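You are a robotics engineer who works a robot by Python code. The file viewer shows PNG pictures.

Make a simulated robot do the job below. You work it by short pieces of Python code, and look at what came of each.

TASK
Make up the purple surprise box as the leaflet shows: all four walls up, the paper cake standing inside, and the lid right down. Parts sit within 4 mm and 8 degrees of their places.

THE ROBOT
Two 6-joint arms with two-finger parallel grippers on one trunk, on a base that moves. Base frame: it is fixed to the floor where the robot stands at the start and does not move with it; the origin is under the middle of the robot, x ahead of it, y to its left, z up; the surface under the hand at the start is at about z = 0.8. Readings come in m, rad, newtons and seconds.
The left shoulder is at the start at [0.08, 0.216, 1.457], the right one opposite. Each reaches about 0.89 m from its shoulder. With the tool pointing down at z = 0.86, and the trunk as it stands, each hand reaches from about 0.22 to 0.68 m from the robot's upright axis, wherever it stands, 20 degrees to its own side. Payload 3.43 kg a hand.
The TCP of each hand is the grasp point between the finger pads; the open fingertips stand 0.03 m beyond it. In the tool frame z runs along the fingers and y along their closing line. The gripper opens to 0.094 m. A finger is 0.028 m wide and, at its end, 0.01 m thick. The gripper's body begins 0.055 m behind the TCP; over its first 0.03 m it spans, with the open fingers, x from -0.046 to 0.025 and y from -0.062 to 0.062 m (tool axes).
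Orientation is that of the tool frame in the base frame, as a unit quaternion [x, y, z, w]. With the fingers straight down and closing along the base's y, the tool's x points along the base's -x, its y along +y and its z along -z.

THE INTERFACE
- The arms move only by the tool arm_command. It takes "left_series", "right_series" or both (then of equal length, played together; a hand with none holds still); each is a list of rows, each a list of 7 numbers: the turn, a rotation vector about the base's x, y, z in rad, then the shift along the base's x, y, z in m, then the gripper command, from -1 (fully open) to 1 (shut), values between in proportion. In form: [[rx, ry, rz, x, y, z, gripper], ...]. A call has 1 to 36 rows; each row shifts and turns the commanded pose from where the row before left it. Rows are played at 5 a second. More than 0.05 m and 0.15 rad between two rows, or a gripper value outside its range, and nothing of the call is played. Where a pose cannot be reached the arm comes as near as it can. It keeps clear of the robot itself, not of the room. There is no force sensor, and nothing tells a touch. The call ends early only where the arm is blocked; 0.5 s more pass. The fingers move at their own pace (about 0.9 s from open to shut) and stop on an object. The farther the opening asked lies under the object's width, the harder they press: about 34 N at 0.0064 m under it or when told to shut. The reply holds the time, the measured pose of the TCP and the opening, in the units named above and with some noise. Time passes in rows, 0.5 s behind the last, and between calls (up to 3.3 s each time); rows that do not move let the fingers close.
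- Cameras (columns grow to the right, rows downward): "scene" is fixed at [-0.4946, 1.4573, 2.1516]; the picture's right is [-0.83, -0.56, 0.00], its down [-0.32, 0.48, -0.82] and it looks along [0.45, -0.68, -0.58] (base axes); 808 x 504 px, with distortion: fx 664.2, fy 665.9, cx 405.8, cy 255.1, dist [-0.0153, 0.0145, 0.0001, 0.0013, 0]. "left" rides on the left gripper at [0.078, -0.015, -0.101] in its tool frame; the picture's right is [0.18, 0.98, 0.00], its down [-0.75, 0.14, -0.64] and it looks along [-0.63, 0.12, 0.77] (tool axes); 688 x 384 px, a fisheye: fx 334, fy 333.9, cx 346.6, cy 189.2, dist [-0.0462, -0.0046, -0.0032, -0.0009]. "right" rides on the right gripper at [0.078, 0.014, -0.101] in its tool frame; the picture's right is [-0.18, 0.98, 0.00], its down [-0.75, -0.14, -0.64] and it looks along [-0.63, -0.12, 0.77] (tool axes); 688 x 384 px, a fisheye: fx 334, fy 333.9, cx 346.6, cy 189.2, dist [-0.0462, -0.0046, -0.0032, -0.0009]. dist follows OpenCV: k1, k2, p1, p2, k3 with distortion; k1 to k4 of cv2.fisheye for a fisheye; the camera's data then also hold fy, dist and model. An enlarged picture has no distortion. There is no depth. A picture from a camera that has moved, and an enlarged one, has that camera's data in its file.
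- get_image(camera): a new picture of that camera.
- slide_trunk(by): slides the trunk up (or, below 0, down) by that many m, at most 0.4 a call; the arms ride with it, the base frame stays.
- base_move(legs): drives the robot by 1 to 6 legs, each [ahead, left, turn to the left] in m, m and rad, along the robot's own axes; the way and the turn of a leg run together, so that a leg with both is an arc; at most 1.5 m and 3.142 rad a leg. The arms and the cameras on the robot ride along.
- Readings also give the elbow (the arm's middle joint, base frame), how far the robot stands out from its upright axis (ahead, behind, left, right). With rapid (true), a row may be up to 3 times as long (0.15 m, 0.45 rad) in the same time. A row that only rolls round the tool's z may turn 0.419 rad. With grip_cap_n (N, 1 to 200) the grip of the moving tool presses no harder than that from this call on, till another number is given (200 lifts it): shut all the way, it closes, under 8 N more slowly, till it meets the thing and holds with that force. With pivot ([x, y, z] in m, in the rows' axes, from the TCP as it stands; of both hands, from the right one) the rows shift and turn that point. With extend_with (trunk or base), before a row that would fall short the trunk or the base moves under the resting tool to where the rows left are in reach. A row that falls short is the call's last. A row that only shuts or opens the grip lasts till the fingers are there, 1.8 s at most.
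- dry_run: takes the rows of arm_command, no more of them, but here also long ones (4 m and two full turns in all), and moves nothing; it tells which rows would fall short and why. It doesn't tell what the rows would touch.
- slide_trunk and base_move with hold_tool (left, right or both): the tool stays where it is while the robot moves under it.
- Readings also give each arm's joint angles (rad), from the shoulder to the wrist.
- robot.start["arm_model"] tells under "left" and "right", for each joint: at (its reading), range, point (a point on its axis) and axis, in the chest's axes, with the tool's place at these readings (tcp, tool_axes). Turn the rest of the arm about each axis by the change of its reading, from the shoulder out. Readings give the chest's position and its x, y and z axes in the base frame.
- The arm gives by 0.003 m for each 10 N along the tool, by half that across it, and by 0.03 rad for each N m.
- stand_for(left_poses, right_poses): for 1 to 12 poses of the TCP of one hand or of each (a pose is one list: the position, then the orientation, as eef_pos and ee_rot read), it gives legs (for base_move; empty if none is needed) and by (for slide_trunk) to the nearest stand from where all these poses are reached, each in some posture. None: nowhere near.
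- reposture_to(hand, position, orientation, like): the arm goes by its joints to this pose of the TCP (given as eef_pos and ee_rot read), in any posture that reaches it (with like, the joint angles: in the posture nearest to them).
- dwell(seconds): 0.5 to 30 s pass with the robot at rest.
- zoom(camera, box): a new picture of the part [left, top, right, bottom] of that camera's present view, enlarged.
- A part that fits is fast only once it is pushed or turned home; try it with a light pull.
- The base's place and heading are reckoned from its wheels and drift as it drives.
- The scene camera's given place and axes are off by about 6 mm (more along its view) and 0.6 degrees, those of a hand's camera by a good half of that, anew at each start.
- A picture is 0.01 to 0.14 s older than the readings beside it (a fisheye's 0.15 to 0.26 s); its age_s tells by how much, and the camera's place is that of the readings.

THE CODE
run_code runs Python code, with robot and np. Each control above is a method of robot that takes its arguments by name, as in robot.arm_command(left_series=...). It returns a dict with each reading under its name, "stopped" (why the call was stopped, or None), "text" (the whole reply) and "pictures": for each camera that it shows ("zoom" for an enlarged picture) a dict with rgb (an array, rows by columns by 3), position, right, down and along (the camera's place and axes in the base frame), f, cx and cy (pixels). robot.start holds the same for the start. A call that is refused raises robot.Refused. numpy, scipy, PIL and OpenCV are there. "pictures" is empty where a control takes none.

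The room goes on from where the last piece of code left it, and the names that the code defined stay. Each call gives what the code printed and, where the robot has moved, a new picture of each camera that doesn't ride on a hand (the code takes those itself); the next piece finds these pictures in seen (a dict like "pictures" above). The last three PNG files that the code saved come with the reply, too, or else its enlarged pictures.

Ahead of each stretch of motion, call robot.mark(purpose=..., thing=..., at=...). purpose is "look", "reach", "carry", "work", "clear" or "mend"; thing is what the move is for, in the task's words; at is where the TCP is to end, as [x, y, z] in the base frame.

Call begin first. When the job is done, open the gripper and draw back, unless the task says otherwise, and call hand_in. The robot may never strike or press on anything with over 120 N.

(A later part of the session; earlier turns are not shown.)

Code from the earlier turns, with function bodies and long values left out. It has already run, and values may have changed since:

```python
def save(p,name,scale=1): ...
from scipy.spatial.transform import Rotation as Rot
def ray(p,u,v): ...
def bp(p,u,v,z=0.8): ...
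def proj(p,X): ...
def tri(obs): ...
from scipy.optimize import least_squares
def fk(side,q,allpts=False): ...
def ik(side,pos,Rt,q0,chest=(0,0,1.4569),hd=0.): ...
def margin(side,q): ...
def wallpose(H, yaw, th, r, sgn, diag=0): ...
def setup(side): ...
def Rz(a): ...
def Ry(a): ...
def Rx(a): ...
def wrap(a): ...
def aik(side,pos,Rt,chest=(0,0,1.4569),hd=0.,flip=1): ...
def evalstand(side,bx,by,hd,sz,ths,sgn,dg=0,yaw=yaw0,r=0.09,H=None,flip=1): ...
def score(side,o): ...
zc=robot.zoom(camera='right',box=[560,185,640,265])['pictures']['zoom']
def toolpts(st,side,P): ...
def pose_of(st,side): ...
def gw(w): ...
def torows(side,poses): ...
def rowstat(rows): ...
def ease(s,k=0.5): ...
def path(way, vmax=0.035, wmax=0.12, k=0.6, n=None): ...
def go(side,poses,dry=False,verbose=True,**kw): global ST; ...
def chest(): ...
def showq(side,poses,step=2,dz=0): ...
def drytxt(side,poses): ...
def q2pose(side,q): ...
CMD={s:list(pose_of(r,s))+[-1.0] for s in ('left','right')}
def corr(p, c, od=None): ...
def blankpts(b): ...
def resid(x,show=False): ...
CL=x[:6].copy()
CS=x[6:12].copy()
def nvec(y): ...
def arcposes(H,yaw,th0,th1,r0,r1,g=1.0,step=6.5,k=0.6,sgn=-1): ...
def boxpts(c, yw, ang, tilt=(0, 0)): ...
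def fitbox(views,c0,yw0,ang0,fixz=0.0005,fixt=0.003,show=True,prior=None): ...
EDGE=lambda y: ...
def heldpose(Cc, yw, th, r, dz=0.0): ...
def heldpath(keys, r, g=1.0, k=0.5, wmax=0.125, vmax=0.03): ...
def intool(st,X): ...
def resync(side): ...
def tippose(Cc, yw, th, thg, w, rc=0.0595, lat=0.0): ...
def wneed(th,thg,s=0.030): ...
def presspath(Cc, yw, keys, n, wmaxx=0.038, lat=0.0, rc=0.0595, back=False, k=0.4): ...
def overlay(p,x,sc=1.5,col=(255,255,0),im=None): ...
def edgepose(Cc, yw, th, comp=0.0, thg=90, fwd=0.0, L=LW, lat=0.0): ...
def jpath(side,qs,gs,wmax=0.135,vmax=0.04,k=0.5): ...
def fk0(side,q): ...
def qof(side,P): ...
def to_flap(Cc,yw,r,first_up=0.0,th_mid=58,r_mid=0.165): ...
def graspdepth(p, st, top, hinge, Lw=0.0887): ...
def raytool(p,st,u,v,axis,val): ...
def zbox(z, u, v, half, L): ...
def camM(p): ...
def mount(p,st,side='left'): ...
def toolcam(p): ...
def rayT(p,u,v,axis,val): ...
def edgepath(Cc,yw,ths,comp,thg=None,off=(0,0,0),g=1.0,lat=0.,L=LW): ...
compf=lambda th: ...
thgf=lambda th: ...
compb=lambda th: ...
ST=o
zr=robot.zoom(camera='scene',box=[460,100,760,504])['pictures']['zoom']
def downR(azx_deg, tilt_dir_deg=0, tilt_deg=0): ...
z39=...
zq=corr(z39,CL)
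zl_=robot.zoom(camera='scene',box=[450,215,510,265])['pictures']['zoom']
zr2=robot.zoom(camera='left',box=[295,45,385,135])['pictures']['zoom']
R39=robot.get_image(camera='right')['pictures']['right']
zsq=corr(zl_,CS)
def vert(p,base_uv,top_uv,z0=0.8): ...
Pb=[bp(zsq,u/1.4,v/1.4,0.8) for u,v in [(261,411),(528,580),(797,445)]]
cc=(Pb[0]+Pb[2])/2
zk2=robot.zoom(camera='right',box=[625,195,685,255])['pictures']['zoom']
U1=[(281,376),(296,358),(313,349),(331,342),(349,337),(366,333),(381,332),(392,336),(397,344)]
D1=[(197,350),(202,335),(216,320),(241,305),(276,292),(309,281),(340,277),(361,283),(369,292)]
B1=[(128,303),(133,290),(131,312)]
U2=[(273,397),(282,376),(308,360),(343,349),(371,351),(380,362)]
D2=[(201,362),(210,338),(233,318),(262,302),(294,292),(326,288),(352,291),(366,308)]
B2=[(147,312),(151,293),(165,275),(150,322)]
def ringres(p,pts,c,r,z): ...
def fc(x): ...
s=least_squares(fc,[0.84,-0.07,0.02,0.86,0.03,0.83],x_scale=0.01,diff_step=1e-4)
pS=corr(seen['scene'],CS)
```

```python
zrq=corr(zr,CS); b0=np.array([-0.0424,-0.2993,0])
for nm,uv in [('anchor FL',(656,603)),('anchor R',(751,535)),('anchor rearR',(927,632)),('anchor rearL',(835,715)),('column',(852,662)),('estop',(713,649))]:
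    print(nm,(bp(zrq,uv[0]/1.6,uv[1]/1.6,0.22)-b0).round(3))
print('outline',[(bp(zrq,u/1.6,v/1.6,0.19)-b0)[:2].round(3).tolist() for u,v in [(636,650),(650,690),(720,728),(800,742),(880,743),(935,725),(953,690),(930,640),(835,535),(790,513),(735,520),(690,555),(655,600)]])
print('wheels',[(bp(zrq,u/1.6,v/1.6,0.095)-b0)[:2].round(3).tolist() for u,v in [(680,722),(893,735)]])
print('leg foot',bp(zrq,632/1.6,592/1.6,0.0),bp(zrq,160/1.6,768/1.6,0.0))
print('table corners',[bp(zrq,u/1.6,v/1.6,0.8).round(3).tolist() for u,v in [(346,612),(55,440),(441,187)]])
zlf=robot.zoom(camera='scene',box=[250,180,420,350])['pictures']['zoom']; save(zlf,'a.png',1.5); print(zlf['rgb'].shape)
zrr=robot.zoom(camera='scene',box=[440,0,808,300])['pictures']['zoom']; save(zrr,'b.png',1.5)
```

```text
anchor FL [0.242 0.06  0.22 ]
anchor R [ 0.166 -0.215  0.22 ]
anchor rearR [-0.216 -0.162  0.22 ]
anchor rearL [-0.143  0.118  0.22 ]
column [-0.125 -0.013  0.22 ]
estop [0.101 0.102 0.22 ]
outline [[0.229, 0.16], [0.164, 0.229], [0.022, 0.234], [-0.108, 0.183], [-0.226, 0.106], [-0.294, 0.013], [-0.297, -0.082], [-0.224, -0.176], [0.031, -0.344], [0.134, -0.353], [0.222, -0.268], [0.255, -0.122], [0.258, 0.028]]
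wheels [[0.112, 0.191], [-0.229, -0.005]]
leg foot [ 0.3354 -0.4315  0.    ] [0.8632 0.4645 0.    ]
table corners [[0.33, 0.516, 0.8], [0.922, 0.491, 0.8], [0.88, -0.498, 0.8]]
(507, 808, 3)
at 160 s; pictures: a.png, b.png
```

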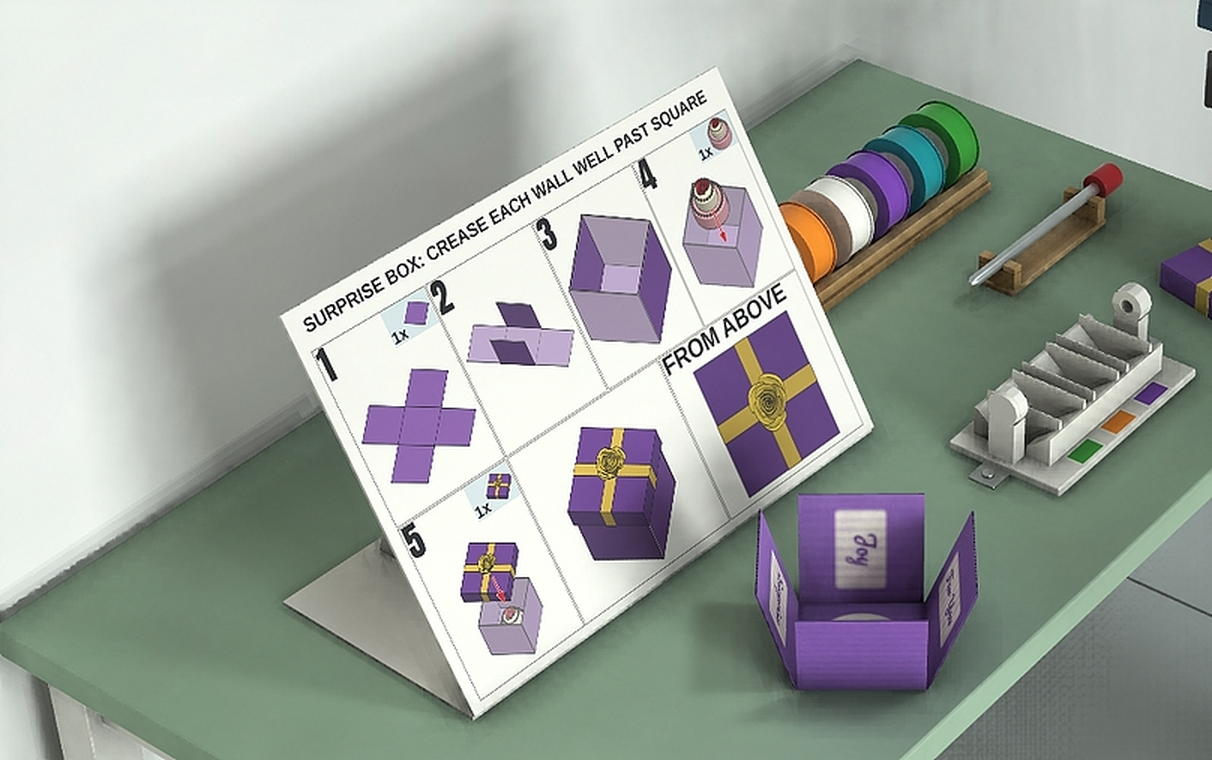

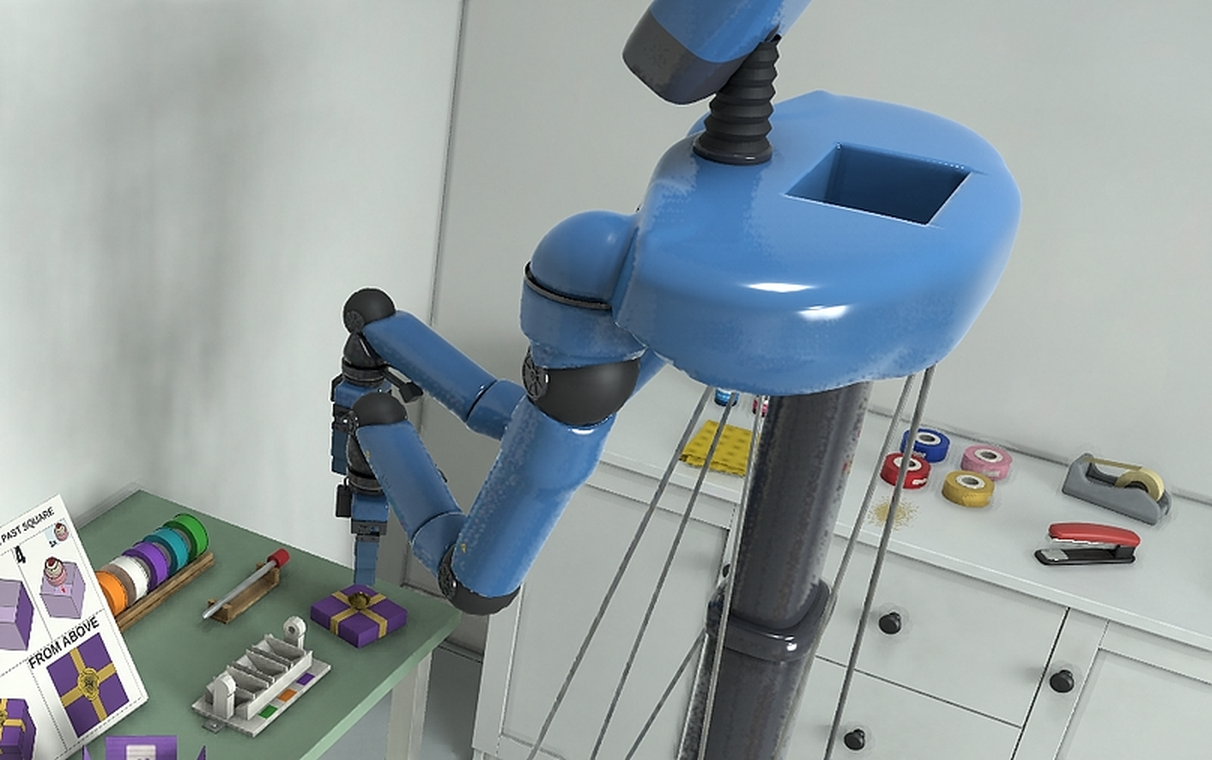

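```python
zq2=corr(zlf,CS)
bl=bp(zq2,473/1.5,717/1.5,0.801); br=bp(zq2,873/1.5,428/1.5,0.801); e=(bl-br)/np.linalg.norm(bl-br)
for nm,uv,b in (('TR',(716,68),br),('TL',(281,316),bl)):
    o_,d_=ray(zq2,uv[0]/1.5,uv[1]/1.5); t_=((b-o_)@e)/(d_@e); print(nm,o_+d_*t_)
print(bl,br)
tgt=np.array([0.401,-0.3645,0.8552]); RL=downR(208.6)
robot.mark(purpose='reach',thing='lid of the purple surprise box',at=[float(x) for x in tgt])
ps=path([tuple(CMD['left']),(tgt,RL,gw(0.056))],vmax=0.022,k=0.7)
o=go('left',ps+[(tgt,RL,1.0)],grip_cap_n=22); S40=ST
z40=robot.zoom(camera='left',box=[150,0,550,260])['pictures']['zoom']; save(z40,'b.png',1.5)
zs40=robot.zoom(camera='scene',box=[450,215,510,265])['pictures']['zoom']; save(zs40,'a.png')
```

```text
TR [ 0.6924 -0.0538  1.0606]
TL [0.728  0.3642 1.0627]
[0.5816 0.3775 0.801 ] [ 0.5436 -0.0403  0.801 ]
(5, np.float64(0.001), np.float64(0.0205)) stopped: None pos [ 0.4001 -0.3654  0.8536] err [-0.0009 -0.0009 -0.0016] [0.001  0.0044 0.    ] w 0.0322 q [-0.654, 0.286, 0.0, 1.367, 0.0, -1.655, 1.152] chest [-0.0419, -0.3031, 1.4071]
at 162 s; pictures: scene, b.png, a.png
```

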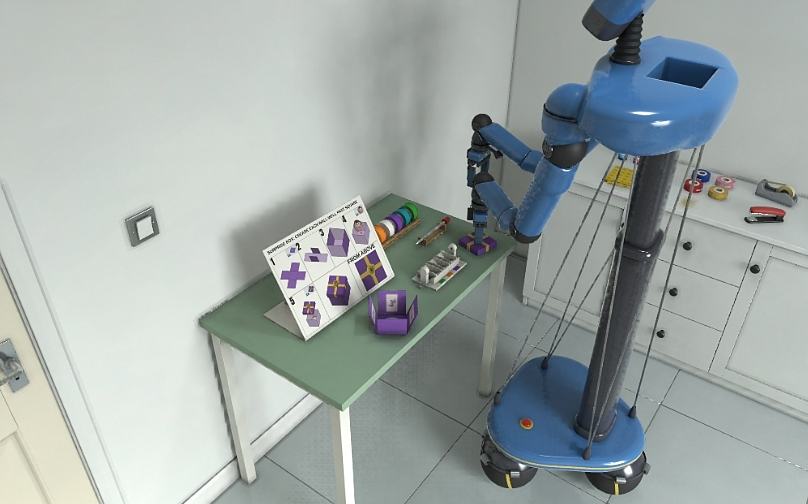

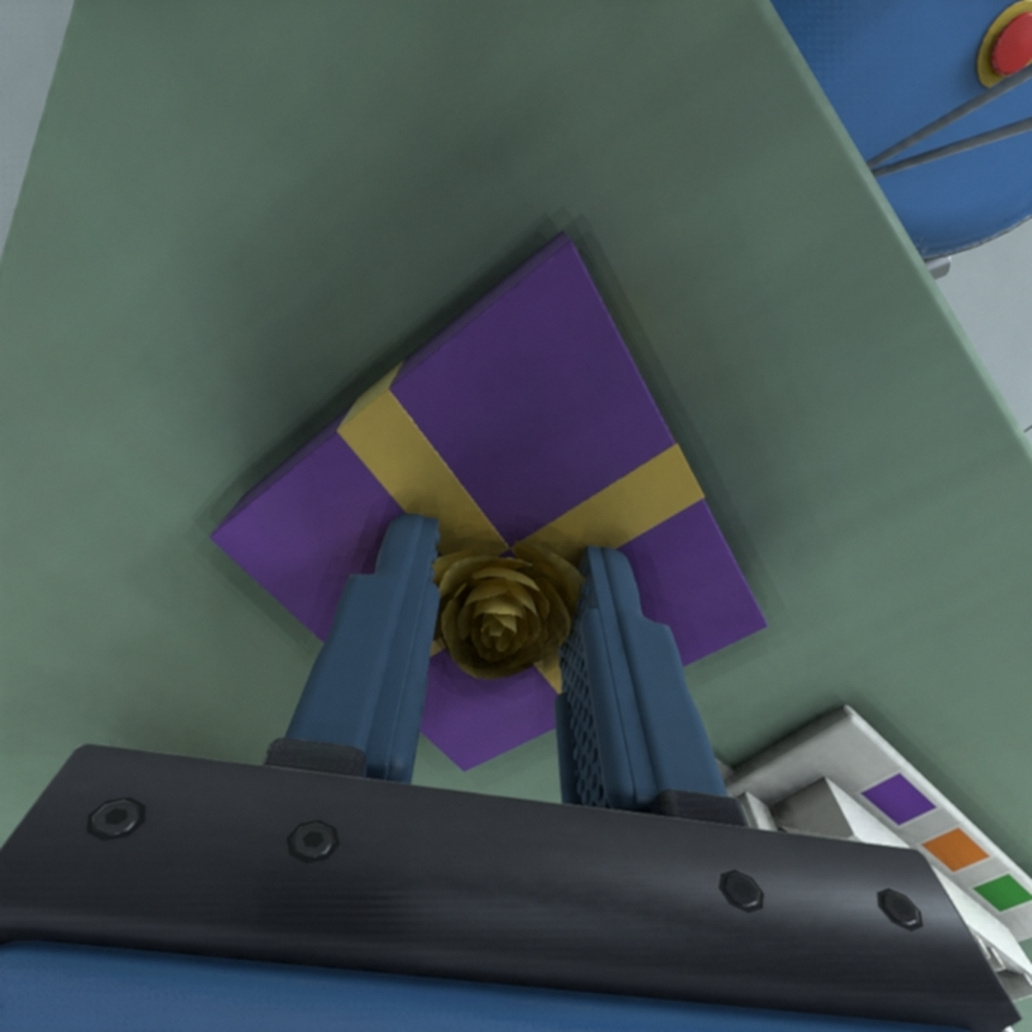

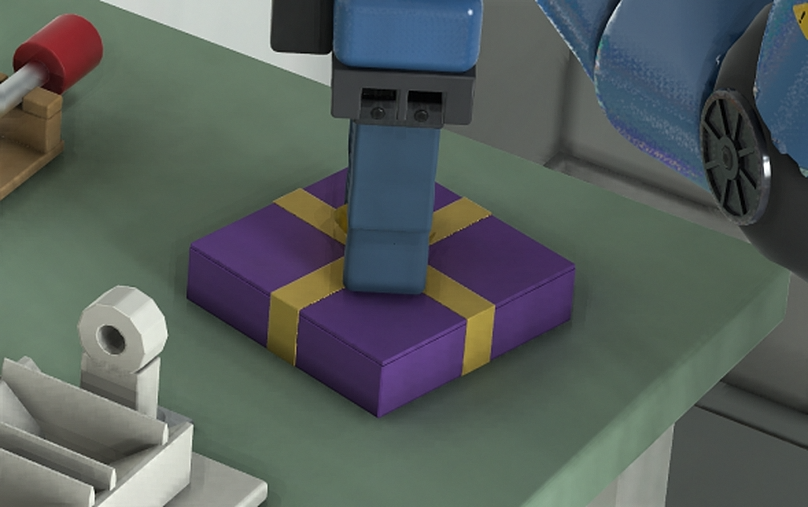

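```python
LTR=np.array([0.6924,-0.0538,1.061]); LTL=np.array([0.728,0.364,1.062]); LBR=np.array([0.5436,-0.0403,0.8]); LBL=np.array([0.5816,0.3775,0.8])
uu,vv=np.meshgrid(np.linspace(0,1,40),np.linspace(0,1,30)); LEAF=(LBR+(LBL-LBR)*uu.ravel()[:,None]+(LTR-LBR)*vv.ravel()[:,None])
def segd(a,b,X):
    t=np.clip((X-a)@(b-a)/((b-a)@(b-a)),0,1); return np.linalg.norm(X-(a+t[:,None]*(b-a)),axis=1).min()
def arm_pts(side,P,c,hd):
    q,d=aik(side,P[0],P[1],c,hd)
    if q is None: return None
    sg=1 if side=='left' else -1; Rc=Rz(hd); sh=np.array(c)+Rc@np.array([0.0796,sg*0.2156,0])
    el=sh+Rc@Rz(sg*q[0])@Ry(-q[1])@np.array([0.0371,0,-0.3624]); wr=P[0]-0.205*P[1][:,2]
    return q,d,sh,el,wr
def handpts(P):
    g=[(x,y,z) for x in (-0.046,0.025) for y in (-0.062,0,0.062) for z in (-0.055,-0.085)]+[(x,y,-0.15) for x in (-0.05,0.035) for y in (-0.045,0.045)]+[(x,y,z) for x in (0.06,0.10) for y in (-0.035,0.035) for z in (-0.085,-0.125)]
    return P[0]+np.array(g)@P[1].T
def leafclr(side,P,c,hd):
    a=arm_pts(side,P,c,hd)
    if a is None: return None
    q,d,sh,el,wr=a
    return min(segd(el,wr,LEAF)-0.048,segd(wr,P[0]-0.06*P[1][:,2],LEAF)-0.048,min(np.linalg.norm(LEAF-h,axis=1).min() for h in handpts(P)))
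BOX=np.array([0.408,0.1705]); DG=80.0
def cakeR(az,tau): return downR(az+180,az,tau)
for bx_,by_,hdd in [(0.12,-0.08,20),(0.10,-0.08,20),(0.10,-0.10,25),(0.08,-0.10,30),(0.12,-0.06,10),(0.08,-0.12,35)]:
    hd_=np.radians(hdd); wh=np.array([bx_,by_,0])+Rz(hd_)@np.array([0.112,-0.193,0])
    print('stand',bx_,by_,hdd,'wheel-leg',round(np.linalg.norm(wh[:2]-[0.3354,-0.4315])-0.143,3))
    for nm,side,P,cz in [('cake','right',(np.array([0.826,-0.083,0.86]),cakeR(25,14)),1.407),('cake up','right',(np.array([0.826,-0.083,0.955]),cakeR(25,14)),1.502),('over','right',(np.array([0.408,0.17,0.965]),cakeR(80,14)),1.502),('place','right',(np.array([0.408,0.17,0.862]),cakeR(80,14)),1.502),('back','right',(np.array([0.398,0.114,0.877]),cakeR(80,55)),1.502),('lid','left',(np.array([0.412,0.205,0.94]),downR(80,260,15)),1.502),('lid0','left',(np.array([0.408,0.17,0.92]),downR(80)),1.502)]:
        a=arm_pts(side,P,(bx_,by_,cz),hd_)
        if a is None: print('  ',nm,'out'); continue
        print('  ',nm,a[0].round(2),'d',round(a[1],3),'elbow',a[3].round(2),'leaf',round(leafclr(side,P,(bx_,by_,cz),hd_),3))
```

```text
stand 0.12 -0.08 20 wheel-leg 0.07
   cake [ 0.06  0.55  0.    0.96  0.04 -1.26 -0.16] d 0.638 elbow [ 0.48 -0.19  1.12] leaf 0.026
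   cake up [ 0.06  0.55  0.    0.96  0.04 -1.26 -0.16] d 0.638 elbow [ 0.48 -0.19  1.21] leaf 0.052
   over [-0.89  0.12  0.    1.62  0.04 -1.5  -0.16] d 0.523 elbow [ 0.29 -0.18  1.15] leaf 0.188
   place [-0.89  0.15  0.    1.25  0.04 -1.16 -0.17] d 0.595 elbow [ 0.3  -0.17  1.15] leaf 0.137
   back [-0.76 -0.26  0.    1.46  0.73 -0.35 -0.86] d 0.556 elbow [ 0.24 -0.31  1.14] leaf 0.133
   lid [-0.01 -0.1   0.    1.79  0.23 -1.81 -2.05] d 0.484 elbow [0.12 0.15 1.14] leaf 0.169
   lid0 [-0.28 -0.19  0.    1.83  0.   -1.64 -1.82] d 0.474 elbow [0.09 0.15 1.14] leaf 0.165
stand 0.1 -0.08 20 wheel-leg 0.075
   cake [ 0.07  0.63  0.    0.81  0.04 -1.2  -0.17] d 0.654 elbow [ 0.48 -0.19  1.14] leaf 0.026
   cake up [ 0.07  0.63  0.    0.81  0.04 -1.2  -0.17] d 0.654 elbow [ 0.48 -0.19  1.23] leaf 0.052
   over [-0.84  0.14  0.    1.6   0.05 -1.5  -0.2 ] d 0.528 elbow [ 0.28 -0.18  1.15] leaf 0.188
   place [-0.84  0.17  0.    1.23  0.05 -1.16 -0.22] d 0.599 elbow [ 0.29 -0.16  1.15] leaf 0.137
   back [-0.69 -0.23  0.    1.44  0.82 -0.4  -0.99] d 0.56 elbow [ 0.22 -0.3   1.14] leaf 0.133
   lid [-0.03 -0.05  0.    1.74  0.24 -1.81 -2.03] d 0.497 elbow [0.12 0.16 1.14] leaf 0.169
   lid0 [-0.28 -0.13  0.    1.78  0.   -1.65 -1.81] d 0.487 elbow [0.09 0.15 1.14] leaf 0.165
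stand 0.1 -0.1 25 wheel-leg 0.068
   cake [ 0.14  0.57  0.    0.91  0.04 -1.24 -0.15] d 0.644 elbow [ 0.48 -0.2   1.12] leaf 0.027
   cake up [ 0.14  0.57  0.    0.91  0.04 -1.24 -0.15] d 0.644 elbow [ 0.48 -0.2   1.22] leaf 0.052
   over [-0.79  0.14  0.    1.6   0.04 -1.49 -0.17] d 0.529 elbow [ 0.29 -0.18  1.15] leaf 0.188
   place [-0.79  0.18  0.    1.22  0.04 -1.16 -0.18] d 0.6 elbow [ 0.3  -0.17  1.15] leaf 0.137
   back [-0.67 -0.24  0.    1.45  0.73 -0.36 -0.87] d 0.56 elbow [ 0.24 -0.31  1.14] leaf 0.133
   lid [-0.08  0.02  0.    1.66  0.23 -1.81 -2.07] d 0.515 elbow [0.12 0.14 1.14] leaf 0.169
   lid0 [-0.31 -0.07  0.    1.72  0.   -1.65 -1.87] d 0.501 elbow [0.09 0.13 1.14] leaf 0.165
stand 0.08 -0.1 30 wheel-leg 0.086
   cake [ 0.26  0.58  0.    0.89  0.04 -1.24 -0.18] d 0.645 elbow [ 0.48 -0.19  1.13] leaf 0.025
   cake up [ 0.26  0.58  0.    0.89  0.04 -1.24 -0.18] d 0.645 elbow [ 0.48 -0.19  1.22] leaf 0.052
   over [-0.68  0.11  0.    1.64  0.05 -1.5  -0.19] d 0.52 elbow [ 0.28 -0.18  1.15] leaf 0.188
   place [-0.68  0.14  0.    1.27  0.05 -1.17 -0.21] d 0.592 elbow [ 0.29 -0.17  1.15] leaf 0.137
   back [-0.53 -0.26  0.    1.47  0.82 -0.39 -0.98] d 0.555 elbow [ 0.23 -0.3   1.14] leaf 0.133
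   lid [-0.19  0.13  0.    1.53  0.23 -1.78 -2.04] d 0.542 elbow [0.12 0.15 1.15] leaf 0.169
   lid0 [-0.41  0.04  0.    1.6   0.   -1.64 -1.86] d 0.528 elbow [0.09 0.13 1.14] leaf 0.165
stand 0.12 -0.06 10 wheel-leg 0.07
   cake [-0.1   0.7   0.    0.69  0.04 -1.15 -0.17] d 0.665 elbow [ 0.49 -0.19  1.15] leaf 0.027
   cake up [-0.1   0.7   0.    0.69  0.04 -1.15 -0.17] d 0.665 elbow [ 0.49 -0.19  1.25] leaf 0.052
   over [-0.99  0.16  0.    1.57  0.06 -1.49 -0.23] d 0.534 elbow [ 0.27 -0.17  1.15] leaf 0.188
   place [-0.99  0.2   0.    1.19  0.06 -1.15 -0.25] d 0.605 elbow [ 0.28 -0.16  1.15] leaf 0.137
   back [-0.83 -0.21  0.    1.42  0.86 -0.43 -1.04] d 0.564 elbow [ 0.21 -0.29  1.14] leaf 0.133
   lid [ 0.16 -0.22  0.    1.9   0.23 -1.8  -2.04] d 0.457 elbow [0.12 0.15 1.14] leaf 0.169
   lid0 [-0.16 -0.3   0.    1.92  0.   -1.62 -1.76] d 0.451 elbow [0.09 0.17 1.14] leaf 0.165
stand 0.08 -0.12 35 wheel-leg 0.081
   cake [ 0.33  0.54  0.    0.97  0.04 -1.27 -0.16] d 0.637 elbow [ 0.48 -0.19  1.12] leaf 0.025
   cake up [ 0.33  0.54  0.    0.97  0.04 -1.27 -0.16] d 0.637 elbow [ 0.48 -0.19  1.21] leaf 0.052
   over [-0.62  0.11  0.    1.64  0.04 -1.5  -0.16] d 0.52 elbow [ 0.29 -0.18  1.15] leaf 0.188
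   place [-0.62  0.14  0.    1.27  0.04 -1.17 -0.17] d 0.592 elbow [ 0.3  -0.17  1.15] leaf 0.137
   back [-0.5  -0.27  0.    1.47  0.74 -0.35 -0.88] d 0.555 elbow [ 0.24 -0.3   1.14] leaf 0.133
   lid [-0.24  0.2   0.    1.43  0.23 -1.77 -2.09] d 0.562 elbow [0.12 0.14 1.15] leaf 0.169
   lid0 [-0.44  0.1   0.    1.52  0.   -1.62 -1.92] d 0.544 elbow [0.09 0.11 1.15] leaf 0.165
at 162 s; pictures: none, as the robot has not moved
```

```python
def go2(pl,pr,dry=False,**kw):
    global ST
    assert len(pl)==len(pr)
    rl=torows('left',pl); rr_=torows('right',pr)
    if dry:
        return robot.dry_run(left_series=rl,right_series=rr_)['text']
    o=robot.arm_command(left_series=rl,right_series=rr_,**kw); ST=o
    for side,P in (('left',pl[-1]),('right',pr[-1])):
        CMD[side]=[np.array(P[0]),P[1],P[2]]
        p,Rm=pose_of(o,side); print(side,'pos',p,'err',p-P[0],Rot.from_matrix(Rm@P[1].T).as_rotvec(),'w',o[side+'_gripper_width'],'q',o[side+'_joint angles'])
    print(rowstat(rl),rowstat(rr_),'stopped',o['stopped'],'chest',o['chest position'])
    if o['stopped']: print(o['text'])
    return o
# the lid in the tool frame, from the picture at the grasp (lid still on the table)
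zq=corr(z40,CL); LIDC=np.array([intool(S40,bp(zq,u/1.5,v/1.5,0.823)) for u,v in [(565,237),(211,538),(464,770),(768,626)]])
print(LIDC,LIDC.mean(0),[np.linalg.norm(LIDC[i]-LIDC[i-1]).round(4) for i in range(4)])
print(np.array([rayT(z40,u/1.5,v/1.5,2,0.0315) for u,v in [(565,237),(211,538),(464,770),(768,626)]]))
STAND=np.array([0.09,-0.11]); HD=np.radians(28); b0=np.array([-0.0424,-0.2993,0])
def tonow(P):   # a pose wanted after the drive, as it is before it
    return (b0+Rz(-HD)@(np.array(P[0])-np.r_[STAND,0]),Rz(-HD)@P[1],P[2])
Rh=tonow((np.array([0.775,-0.185,0.985]),cakeR(55,18),gw(0.07)))
Lh=tonow((np.array([0.33,0.40,0.99]),downR(146,40,18),1.0))
p0,R0c,g0=CMD['left']
pl=path([(p0,R0c,1.0),(p0+[0,0.003,0.05],downR(206),1.0),(np.array([0.402,-0.29,0.965]),downR(190,-10,10),1.0),(np.array([0.407,-0.12,0.985]),downR(153,0,17),1.0),Lh],vmax=0.034,k=0.6)
pr=path([tuple(CMD['right']),Rh],n=len(pl))
print(Lh[0],Rh[0]); t=go2(pl,pr,dry=True); print(t); showq('left',pl,3); showq('right',pr,8)
if 'fall short' not in t:
    robot.mark(purpose='carry',thing='lid of the purple surprise box',at=[float(x) for x in Lh[0]])
    o=go2(pl,pr); S41=ST
    z41=robot.zoom(camera='left',box=[150,0,550,260])['pictures']['zoom']; save(z41,'b.png',1.5)
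```

```text
[[ 0.0692 -0.0028  0.0308]
 [ 0.0005 -0.0692  0.0304]
 [-0.0666 -0.0016  0.0304]
 [ 0.0006  0.0666  0.0308]] [ 0.0009 -0.0018  0.0306] [np.float64(0.0975), np.float64(0.0955), np.float64(0.0953), np.float64(0.0958)]
[[ 0.068  -0.0033  0.0315]
 [-0.0014 -0.0703  0.0315]
 [-0.0693 -0.0019  0.0315]
 [-0.0011  0.067   0.0315]]
[0.4089 0.0383 0.99  ] [ 0.5272 -0.6871  0.985 ]
every row is in reach
[ 0.401  -0.3643  0.8689] tip [ 0.401  -0.3643  0.8389] [-0.6521  0.2844  0.      1.4149  0.     -1.6993  1.1388] 0.566
[ 0.4011 -0.3533  0.9233] tip [ 0.4023 -0.3533  0.8933] [-0.6429  0.2613  0.      1.6184 -0.0235 -1.8445  1.0222] 0.524
[ 0.4022 -0.2786  0.9676] tip [ 0.4076 -0.2794  0.9381] [-0.5171  0.1187  0.      1.9439 -0.0699 -1.8925  0.6161] 0.446
[ 0.405  -0.1913  0.9802] tip [ 0.4122 -0.1913  0.951 ] [-0.3154  0.0191  0.      2.0982 -0.0758 -1.884   0.0775] 0.405
[ 0.4073 -0.1021  0.9859] tip [ 0.4161 -0.1019  0.9572] [-0.0537 -0.041   0.      2.1749 -0.0235 -1.8387 -0.4969] 0.384
[ 0.4084 -0.0262  0.989 ] tip [ 0.4172 -0.0251  0.9603] [ 0.1682 -0.0247  0.      2.1669  0.0116 -1.8416 -0.9967] 0.386
[0.4089 0.0273 0.99  ] tip [0.4179 0.0291 0.9614] [ 0.3178  0.005   0.      2.1351  0.0385 -1.8307 -1.3427] 0.395
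[0.4089 0.0383 0.99  ] tip [0.418  0.0403 0.9615] [ 0.3474  0.0127  0.      2.1258  0.0444 -1.8269 -1.4129] 0.397
[ 0.529  -0.5819  0.9603] tip [ 0.5292 -0.5818  0.9303] [ 0.1315  0.4224  0.      1.4958  0.005  -1.9113 -0.1419] 0.55
[ 0.5282 -0.6262  0.9707] tip [ 0.5321 -0.6248  0.941 ] [ 0.2488  0.3864  0.      1.5797  0.0801 -1.8506 -0.4257] 0.532
[ 0.5274 -0.6767  0.9826] tip [ 0.535  -0.6731  0.9538] [ 0.3976  0.3803  0.      1.6074  0.2168 -1.791  -0.7531] 0.526
[ 0.5272 -0.6871  0.985 ] tip [ 0.5355 -0.6829  0.9565] [ 0.429   0.3842  0.      1.6034  0.2499 -1.7815 -0.821 ] 0.527
left pos [0.4055 0.0371 0.9889] err [-0.0034 -0.0012 -0.0011] [ 0.      0.0059 -0.0027] w 0.0322 q [0.347, 0.009, 0.0, 2.131, 0.044, -1.833, -1.414]
right pos [ 0.5258 -0.6863  0.9847] err [-0.0014  0.0008 -0.0003] [-0.0052  0.0012 -0.0021] w 0.07 q [0.428, 0.384, 0.0, 1.606, 0.244, -1.78, -0.819]
(20, np.float64(0.116), np.float64(0.0322)) (20, np.float64(0.036), np.float64(0.0072)) stopped None chest [-0.0419, -0.3031, 1.4071]
at 168 s; pictures: scene, b.png
```

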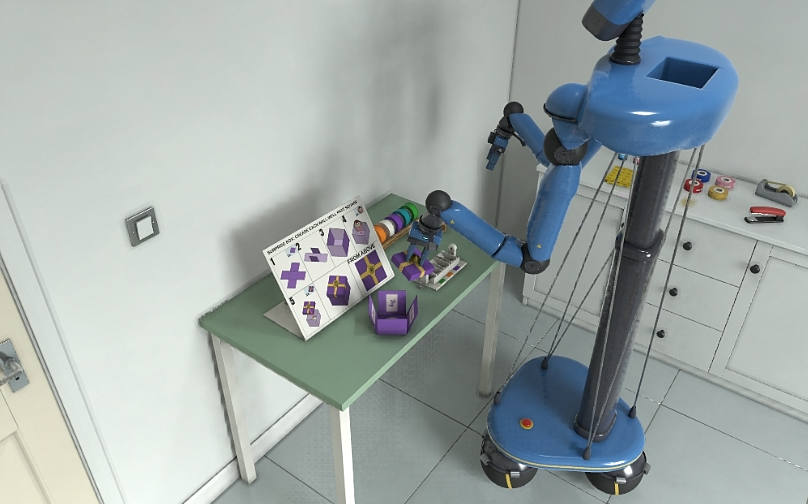

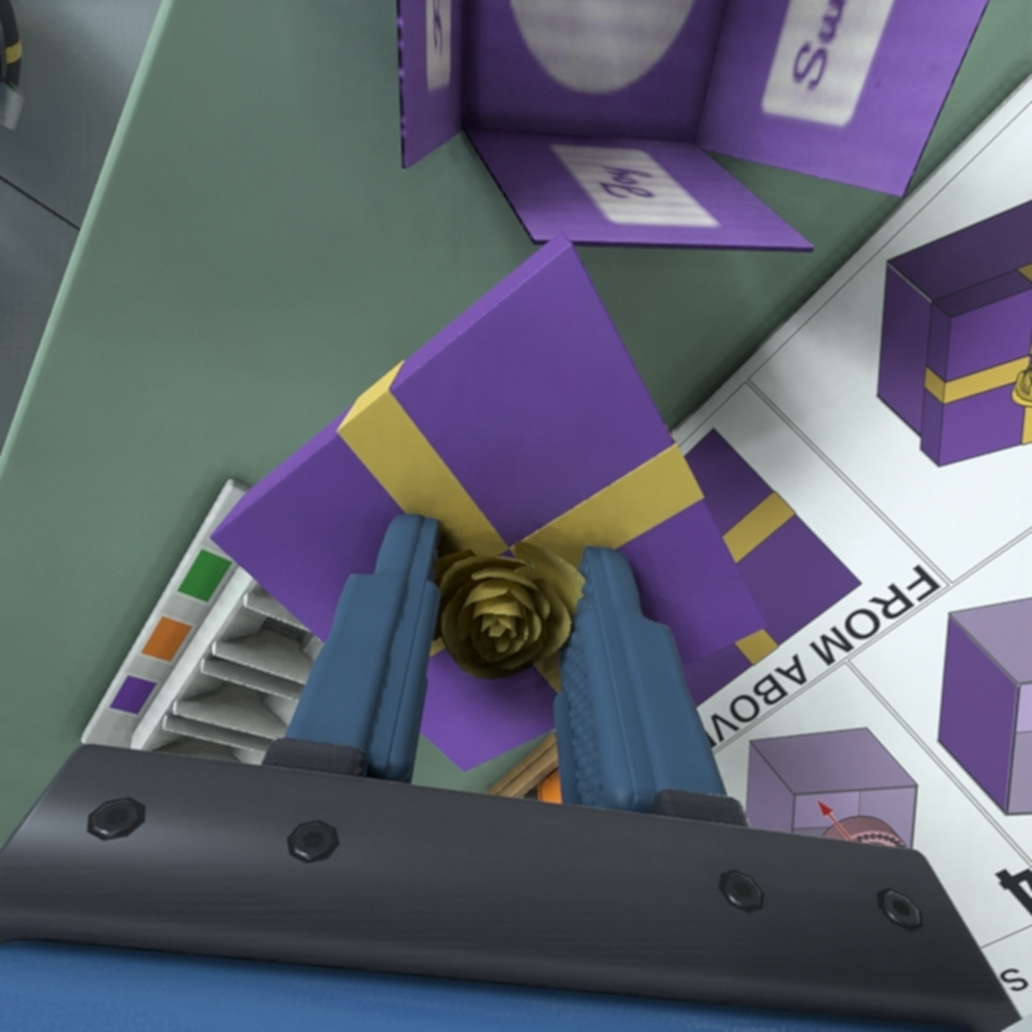

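```python
def resetcmd():
    for side in ('left','right'):
        p,Rm=pose_of(ST,side); CMD[side]=[p,Rm,CMD[side][2]]
rx,ry,rh=ST['robot x, y, heading']; print(rx,ry,rh)
th=HD-0.001; d=STAND-np.array([rx,ry+0.13]); V=np.array([[np.sin(th),-(1-np.cos(th))],[1-np.cos(th),np.sin(th)]])/th
a_=np.linalg.solve(V,d); legs=[[0.0,0.13,0.0],[float(a_[0]),float(a_[1]),float(th)]]; print(legs)
robot.mark(purpose='reach',thing='paper cake',at=[0.775,-0.185,0.985])
o=robot.base_move(legs=legs); ST=o; resetcmd(); S42=ST
print({k:v for k,v in o.items() if k not in ('text','pictures')})
R42=robot.get_image(camera='right')['pictures']['right']; save(R42,'a.png',1.6)
L42=robot.get_image(camera='left')['pictures']['left']; save(L42,'b.png',1.6)
```

```text
-0.0424 -0.2993 0.005
[[0.0, 0.13, 0.0], [0.14422540314306068, 0.025834747157201698, 0.4876921905584123]]
{'stopped': None, 'clock': 171.0, 'left_eef_pos': [0.3275, 0.3985, 0.991], 'left_ee_rot': [0.291, 0.944, 0.133, 0.086], 'left_gripper_width': 0.0322, 'left_joint angles': [0.347, 0.005, 0.0, 2.135, 0.044, -1.826, -1.414], 'left_elbow': [0.0869, 0.1462, 1.0459], 'right_eef_pos': [0.7733, -0.1869, 0.9849], 'right_ee_rot': [-0.453, 0.878, 0.07, 0.139], 'right_gripper_width': 0.07, 'right_joint angles': [0.428, 0.386, 0.0, 1.602, 0.244, -1.78, -0.819], 'right_elbow': [0.4325, -0.2556, 1.0852], 'trunk travel left (down, up)': [-0.739, 0.101], 'robot x, y, heading': [0.0898, -0.1123, 0.49], 'stands out': [0.608, 0.378, 0.42, 0.468], 'chest position': [0.0904, -0.1143, 1.4071], 'chest axes': [[0.8832, 0.469, 0.0015], [-0.469, 0.8832, 0.001], [-0.0009, -0.0016, 1.0]]}
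at 171 s; pictures: scene, a.png, b.png
```

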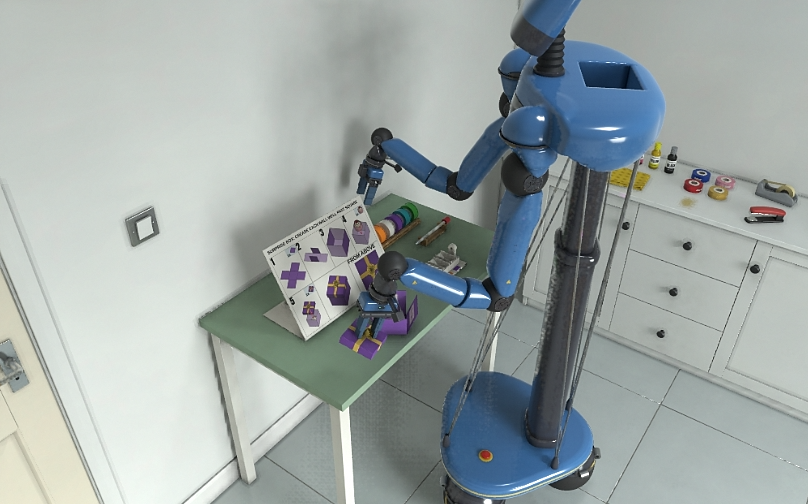

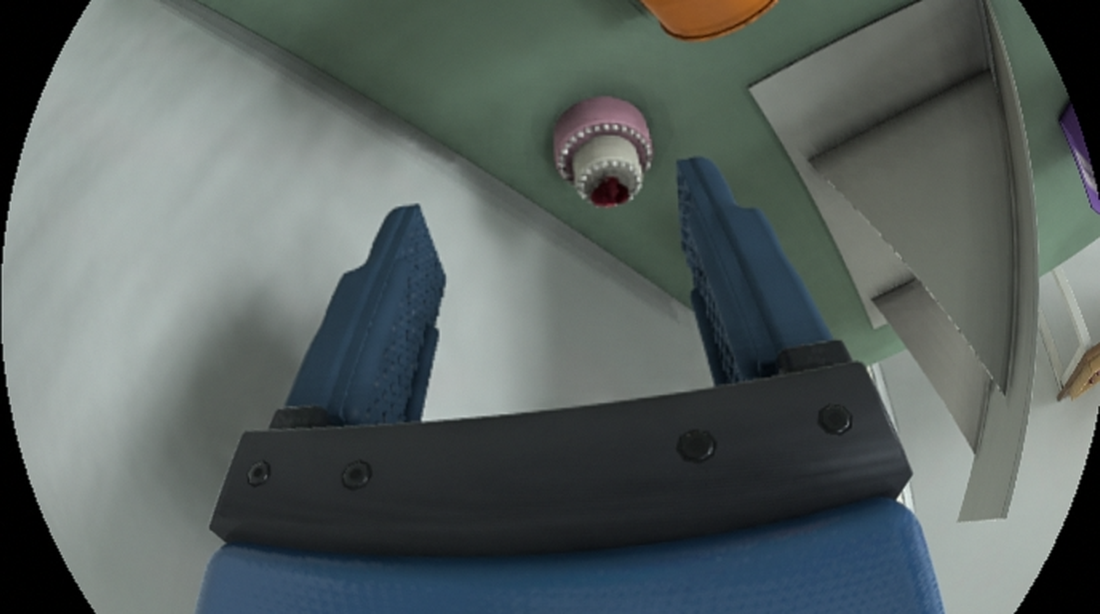

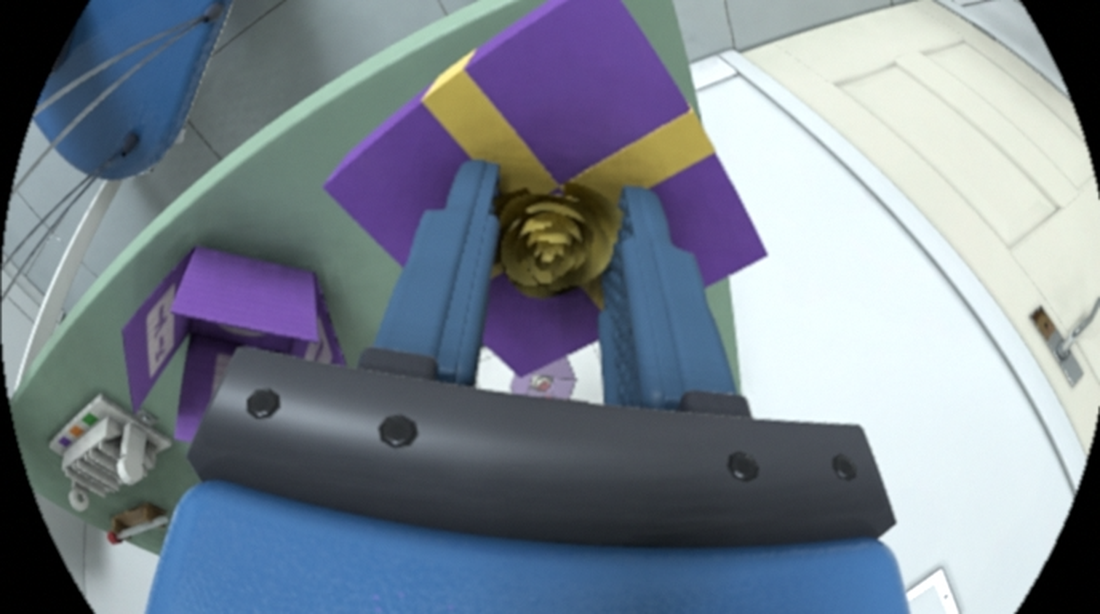

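```python
z42=robot.zoom(camera='right',box=[327,45,427,145])['pictures']['zoom']; save(z42,'a.png',1.5)
z42f=robot.zoom(camera='right',box=[190,30,510,290])['pictures']['zoom']; save(z42f,'b.png',1.5)
zs42=robot.zoom(camera='scene',box=[330,110,480,250])['pictures']['zoom']; save(zs42,'c.png',1.3)
```

```text
at 171 s; pictures: a.png, b.png, c.png
```

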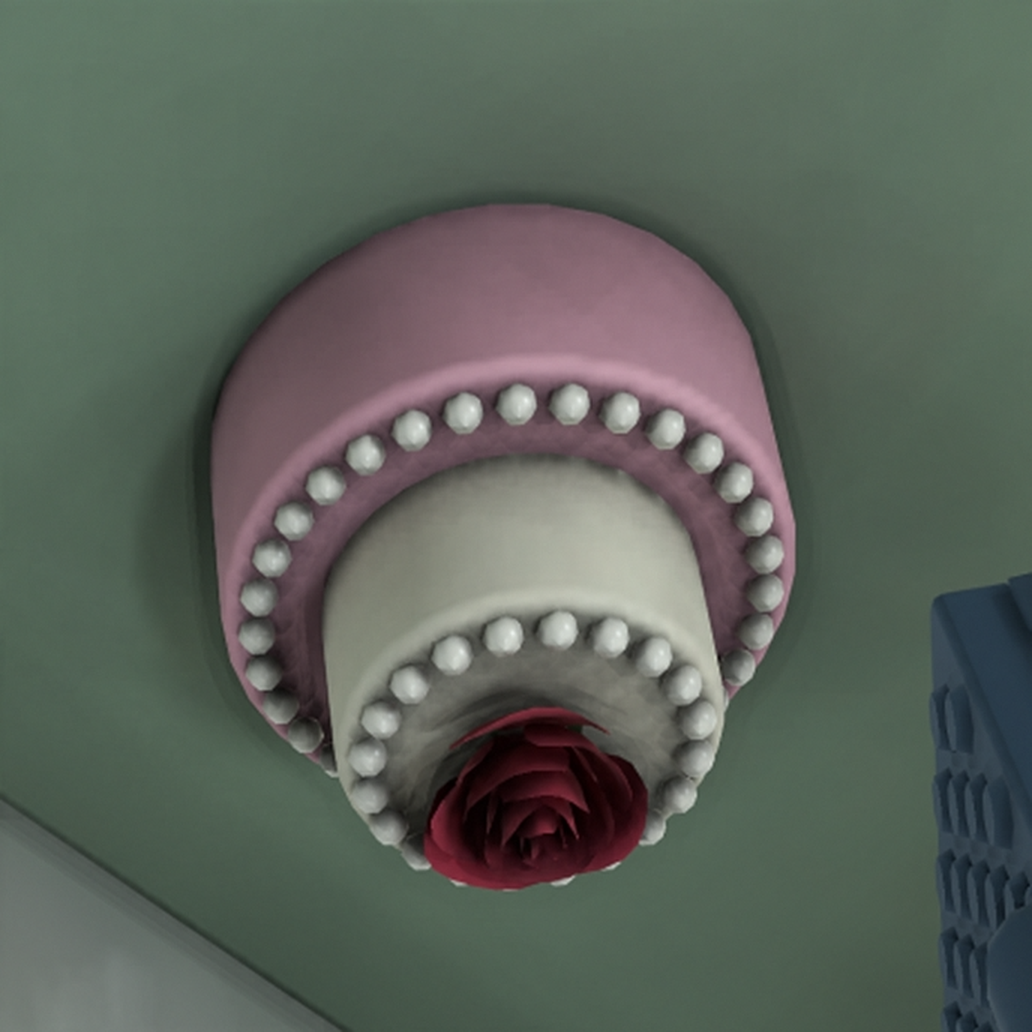

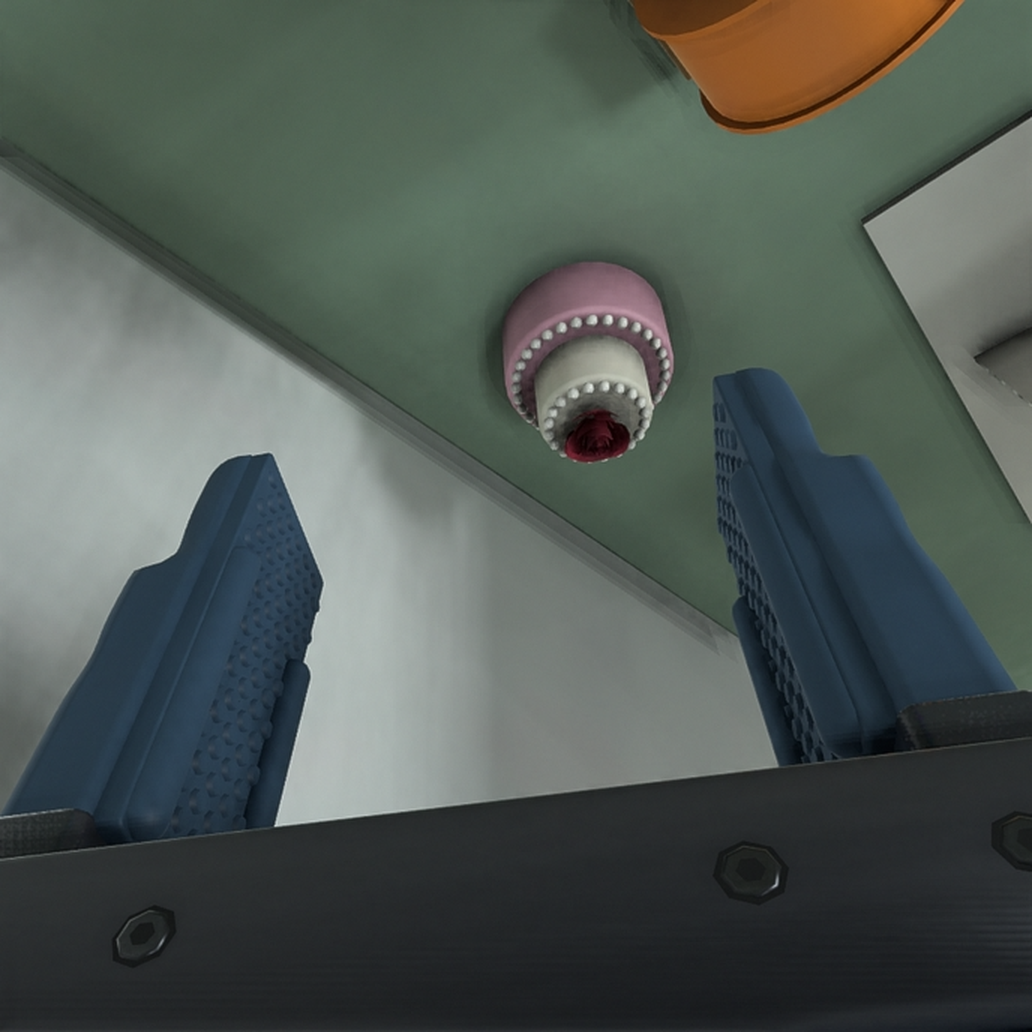

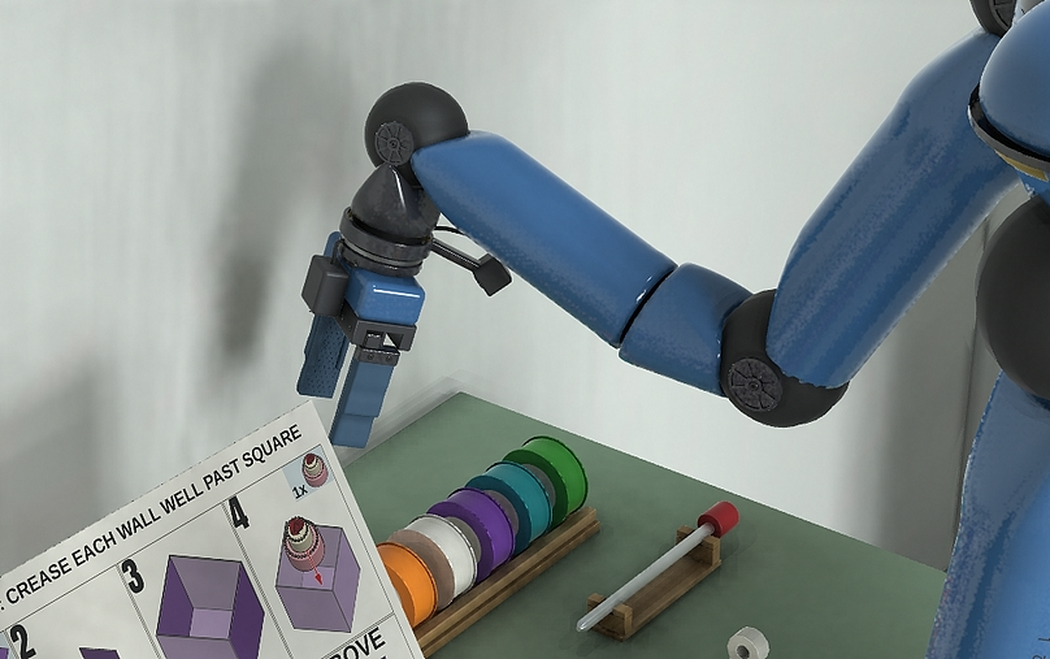

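```python
U3=np.array([(387,828),(368,795),(367,757),(380,719),(409,684),(452,655),(503,635),(558,629),(610,636),(653,655),(683,684),(698,719),(696,757),(680,794)])/1.5
D3=np.array([(279,707),(262,673),(256,635),(258,597),(271,557),(293,520),(325,485),(365,454),(412,429),(463,412),(516,403),(569,403),(620,411),(665,428),(704,452),(735,482),(755,516),(765,553),(765,592),(755,631),(737,666)])/1.5
B3=np.array([(232,372),(290,292),(360,243),(440,212),(520,203),(600,213),(680,255),(735,310)])/1.5
B4=np.array([(345,543),(400,495),(470,463),(540,453),(610,466),(670,505)])/1.5
def fc(x,p=z42):
    c=x[:2]; return np.concatenate([ringres(p,U3,c,x[2],x[3]),ringres(p,D3,c,x[4],x[5]),ringres(p,B3,c,x[6],0.801),ringres(p,B4,c,x[7],x[5]-0.0005)])
s=least_squares(fc,[0.826,-0.083,0.0164,0.848,0.026,0.8275,0.029,0.019],x_scale=0.01,diff_step=1e-4); print(s.x,np.abs(s.fun).max())
def rayTs(p,st,side,u,v,axis,val):
    o,d=ray(p,u,v); P,Rm=pose_of(st,side); o=Rm.T@(o-P); d=Rm.T@d; return o+d*(val-o[axis])/d[axis]
for uv in [(271,454),(714,376),(323,583)]: print(uv,rayTs(z42f,S42,'right',uv[0]/1.5,uv[1]/1.5,2,0.03))
P_,Rm_=pose_of(S42,'right'); print('cam in tool',Rm_.T@(np.array(z42f['position'])-P_))
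print('table edge',bp(z42f,30/1.5,160/1.5),bp(z42f,720/1.5,622/1.5),'foot',bp(z42f,862/1.5,222/1.5,0.802))
print('leaflet TR px',proj(R42,LTR)*1.6,'BR',proj(R42,LBR)*1.6,'TL',proj(R42,LTL)*1.6)
for uv in [(1007,518),(958,521),(1040,275)]:
    o_,d_=ray(R42,uv[0]/1.6,uv[1]/1.6); print(uv,[ (o_+d_*(yy-o_[1])/d_[1]).round(3).tolist() for yy in (-0.07,-0.055,-0.04)])
print('orange spool',bp(z42f,770/1.5,132/1.5,0.85),bp(z42f,770/1.5,132/1.5,0.87))
```

```text
[ 0.8228 -0.0849  0.0163  0.8469  0.0258  0.8267  0.0289  0.0194] 1.3893367498187754
(271, 454) [ 0.0121 -0.0384  0.03  ]
(714, 376) [0.0124 0.0353 0.03  ]
(323, 583) [-0.0156 -0.0383  0.03  ]
cam in tool [ 0.0769  0.0129 -0.1013]
table edge [ 0.891  -0.2514  0.8   ] [0.9032 0.1262 0.8   ] foot [ 0.7319 -0.0507  0.802 ]
leaflet TR px [[996.7137 503.1515]] BR [[968.4385 -30.0874]] TL [[954.4568 517.0761]]
(1007, 518) [[0.69, -0.07, 1.068], [0.689, -0.055, 1.068], [0.688, -0.04, 1.069]]
(958, 521) [[0.709, -0.07, 1.061], [0.71, -0.055, 1.061], [0.71, -0.04, 1.061]]
(1040, 275) [[0.648, -0.07, 0.994], [0.644, -0.055, 0.989], [0.639, -0.04, 0.984]]
orange spool [ 0.7305 -0.13    0.85  ] [ 0.7278 -0.143   0.87  ]
at 171 s; pictures: none, as the robot has not moved
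```

```python
CK=np.array([0.8212,-0.0852]); RK=cakeR(55,18)
gp=np.r_[CK,0.8392]-0.0242*RK[:,2]
p0,R0c,g0=CMD['right']
ps=path([(p0,R0c,g0),(gp-0.075*RK[:,2]+[-0.006,-0.018,0],RK,gw(0.066)),(gp-0.035*RK[:,2],RK,gw(0.064)),(gp,RK,gw(0.06))],vmax=0.022,k=0.7)
c_,hd_=chest(); print(gp,[round(leafclr('right',P,c_,hd_),3) for P in ps]); t=drytxt('right',ps); print(t)
if 'every row' in t:
    robot.mark(purpose='reach',thing='paper cake',at=[float(x) for x in gp])
    o=go('right',ps+[(gp,RK,1.0)],grip_cap_n=10); S43=ST
    z43=robot.zoom(camera='right',box=[270,40,450,220])['pictures']['zoom']; save(z43,'a.png',1.5)
    R43=robot.get_image(camera='right')['pictures']['right']; save(R43,'b.png',1.6)
```

```text
[ 0.8169 -0.0913  0.8622] [np.float64(0.086), np.float64(0.082), np.float64(0.076), np.float64(0.072), np.float64(0.074), np.float64(0.081), np.float64(0.08), np.float64(0.07), np.float64(0.064), np.float64(0.061), np.float64(0.06)]
every row is in reach
(12, np.float64(0.002), np.float64(0.0203)) stopped: None pos [ 0.8193 -0.09    0.8635] err [0.0024 0.0013 0.0013] [-0.0004 -0.0008  0.0016] w 0.0364 q [0.257, 0.546, 0.0, 0.958, 0.218, -1.272, -0.773] chest [0.091, -0.1112, 1.4069]
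at 176 s; pictures: scene, a.png, b.png
```

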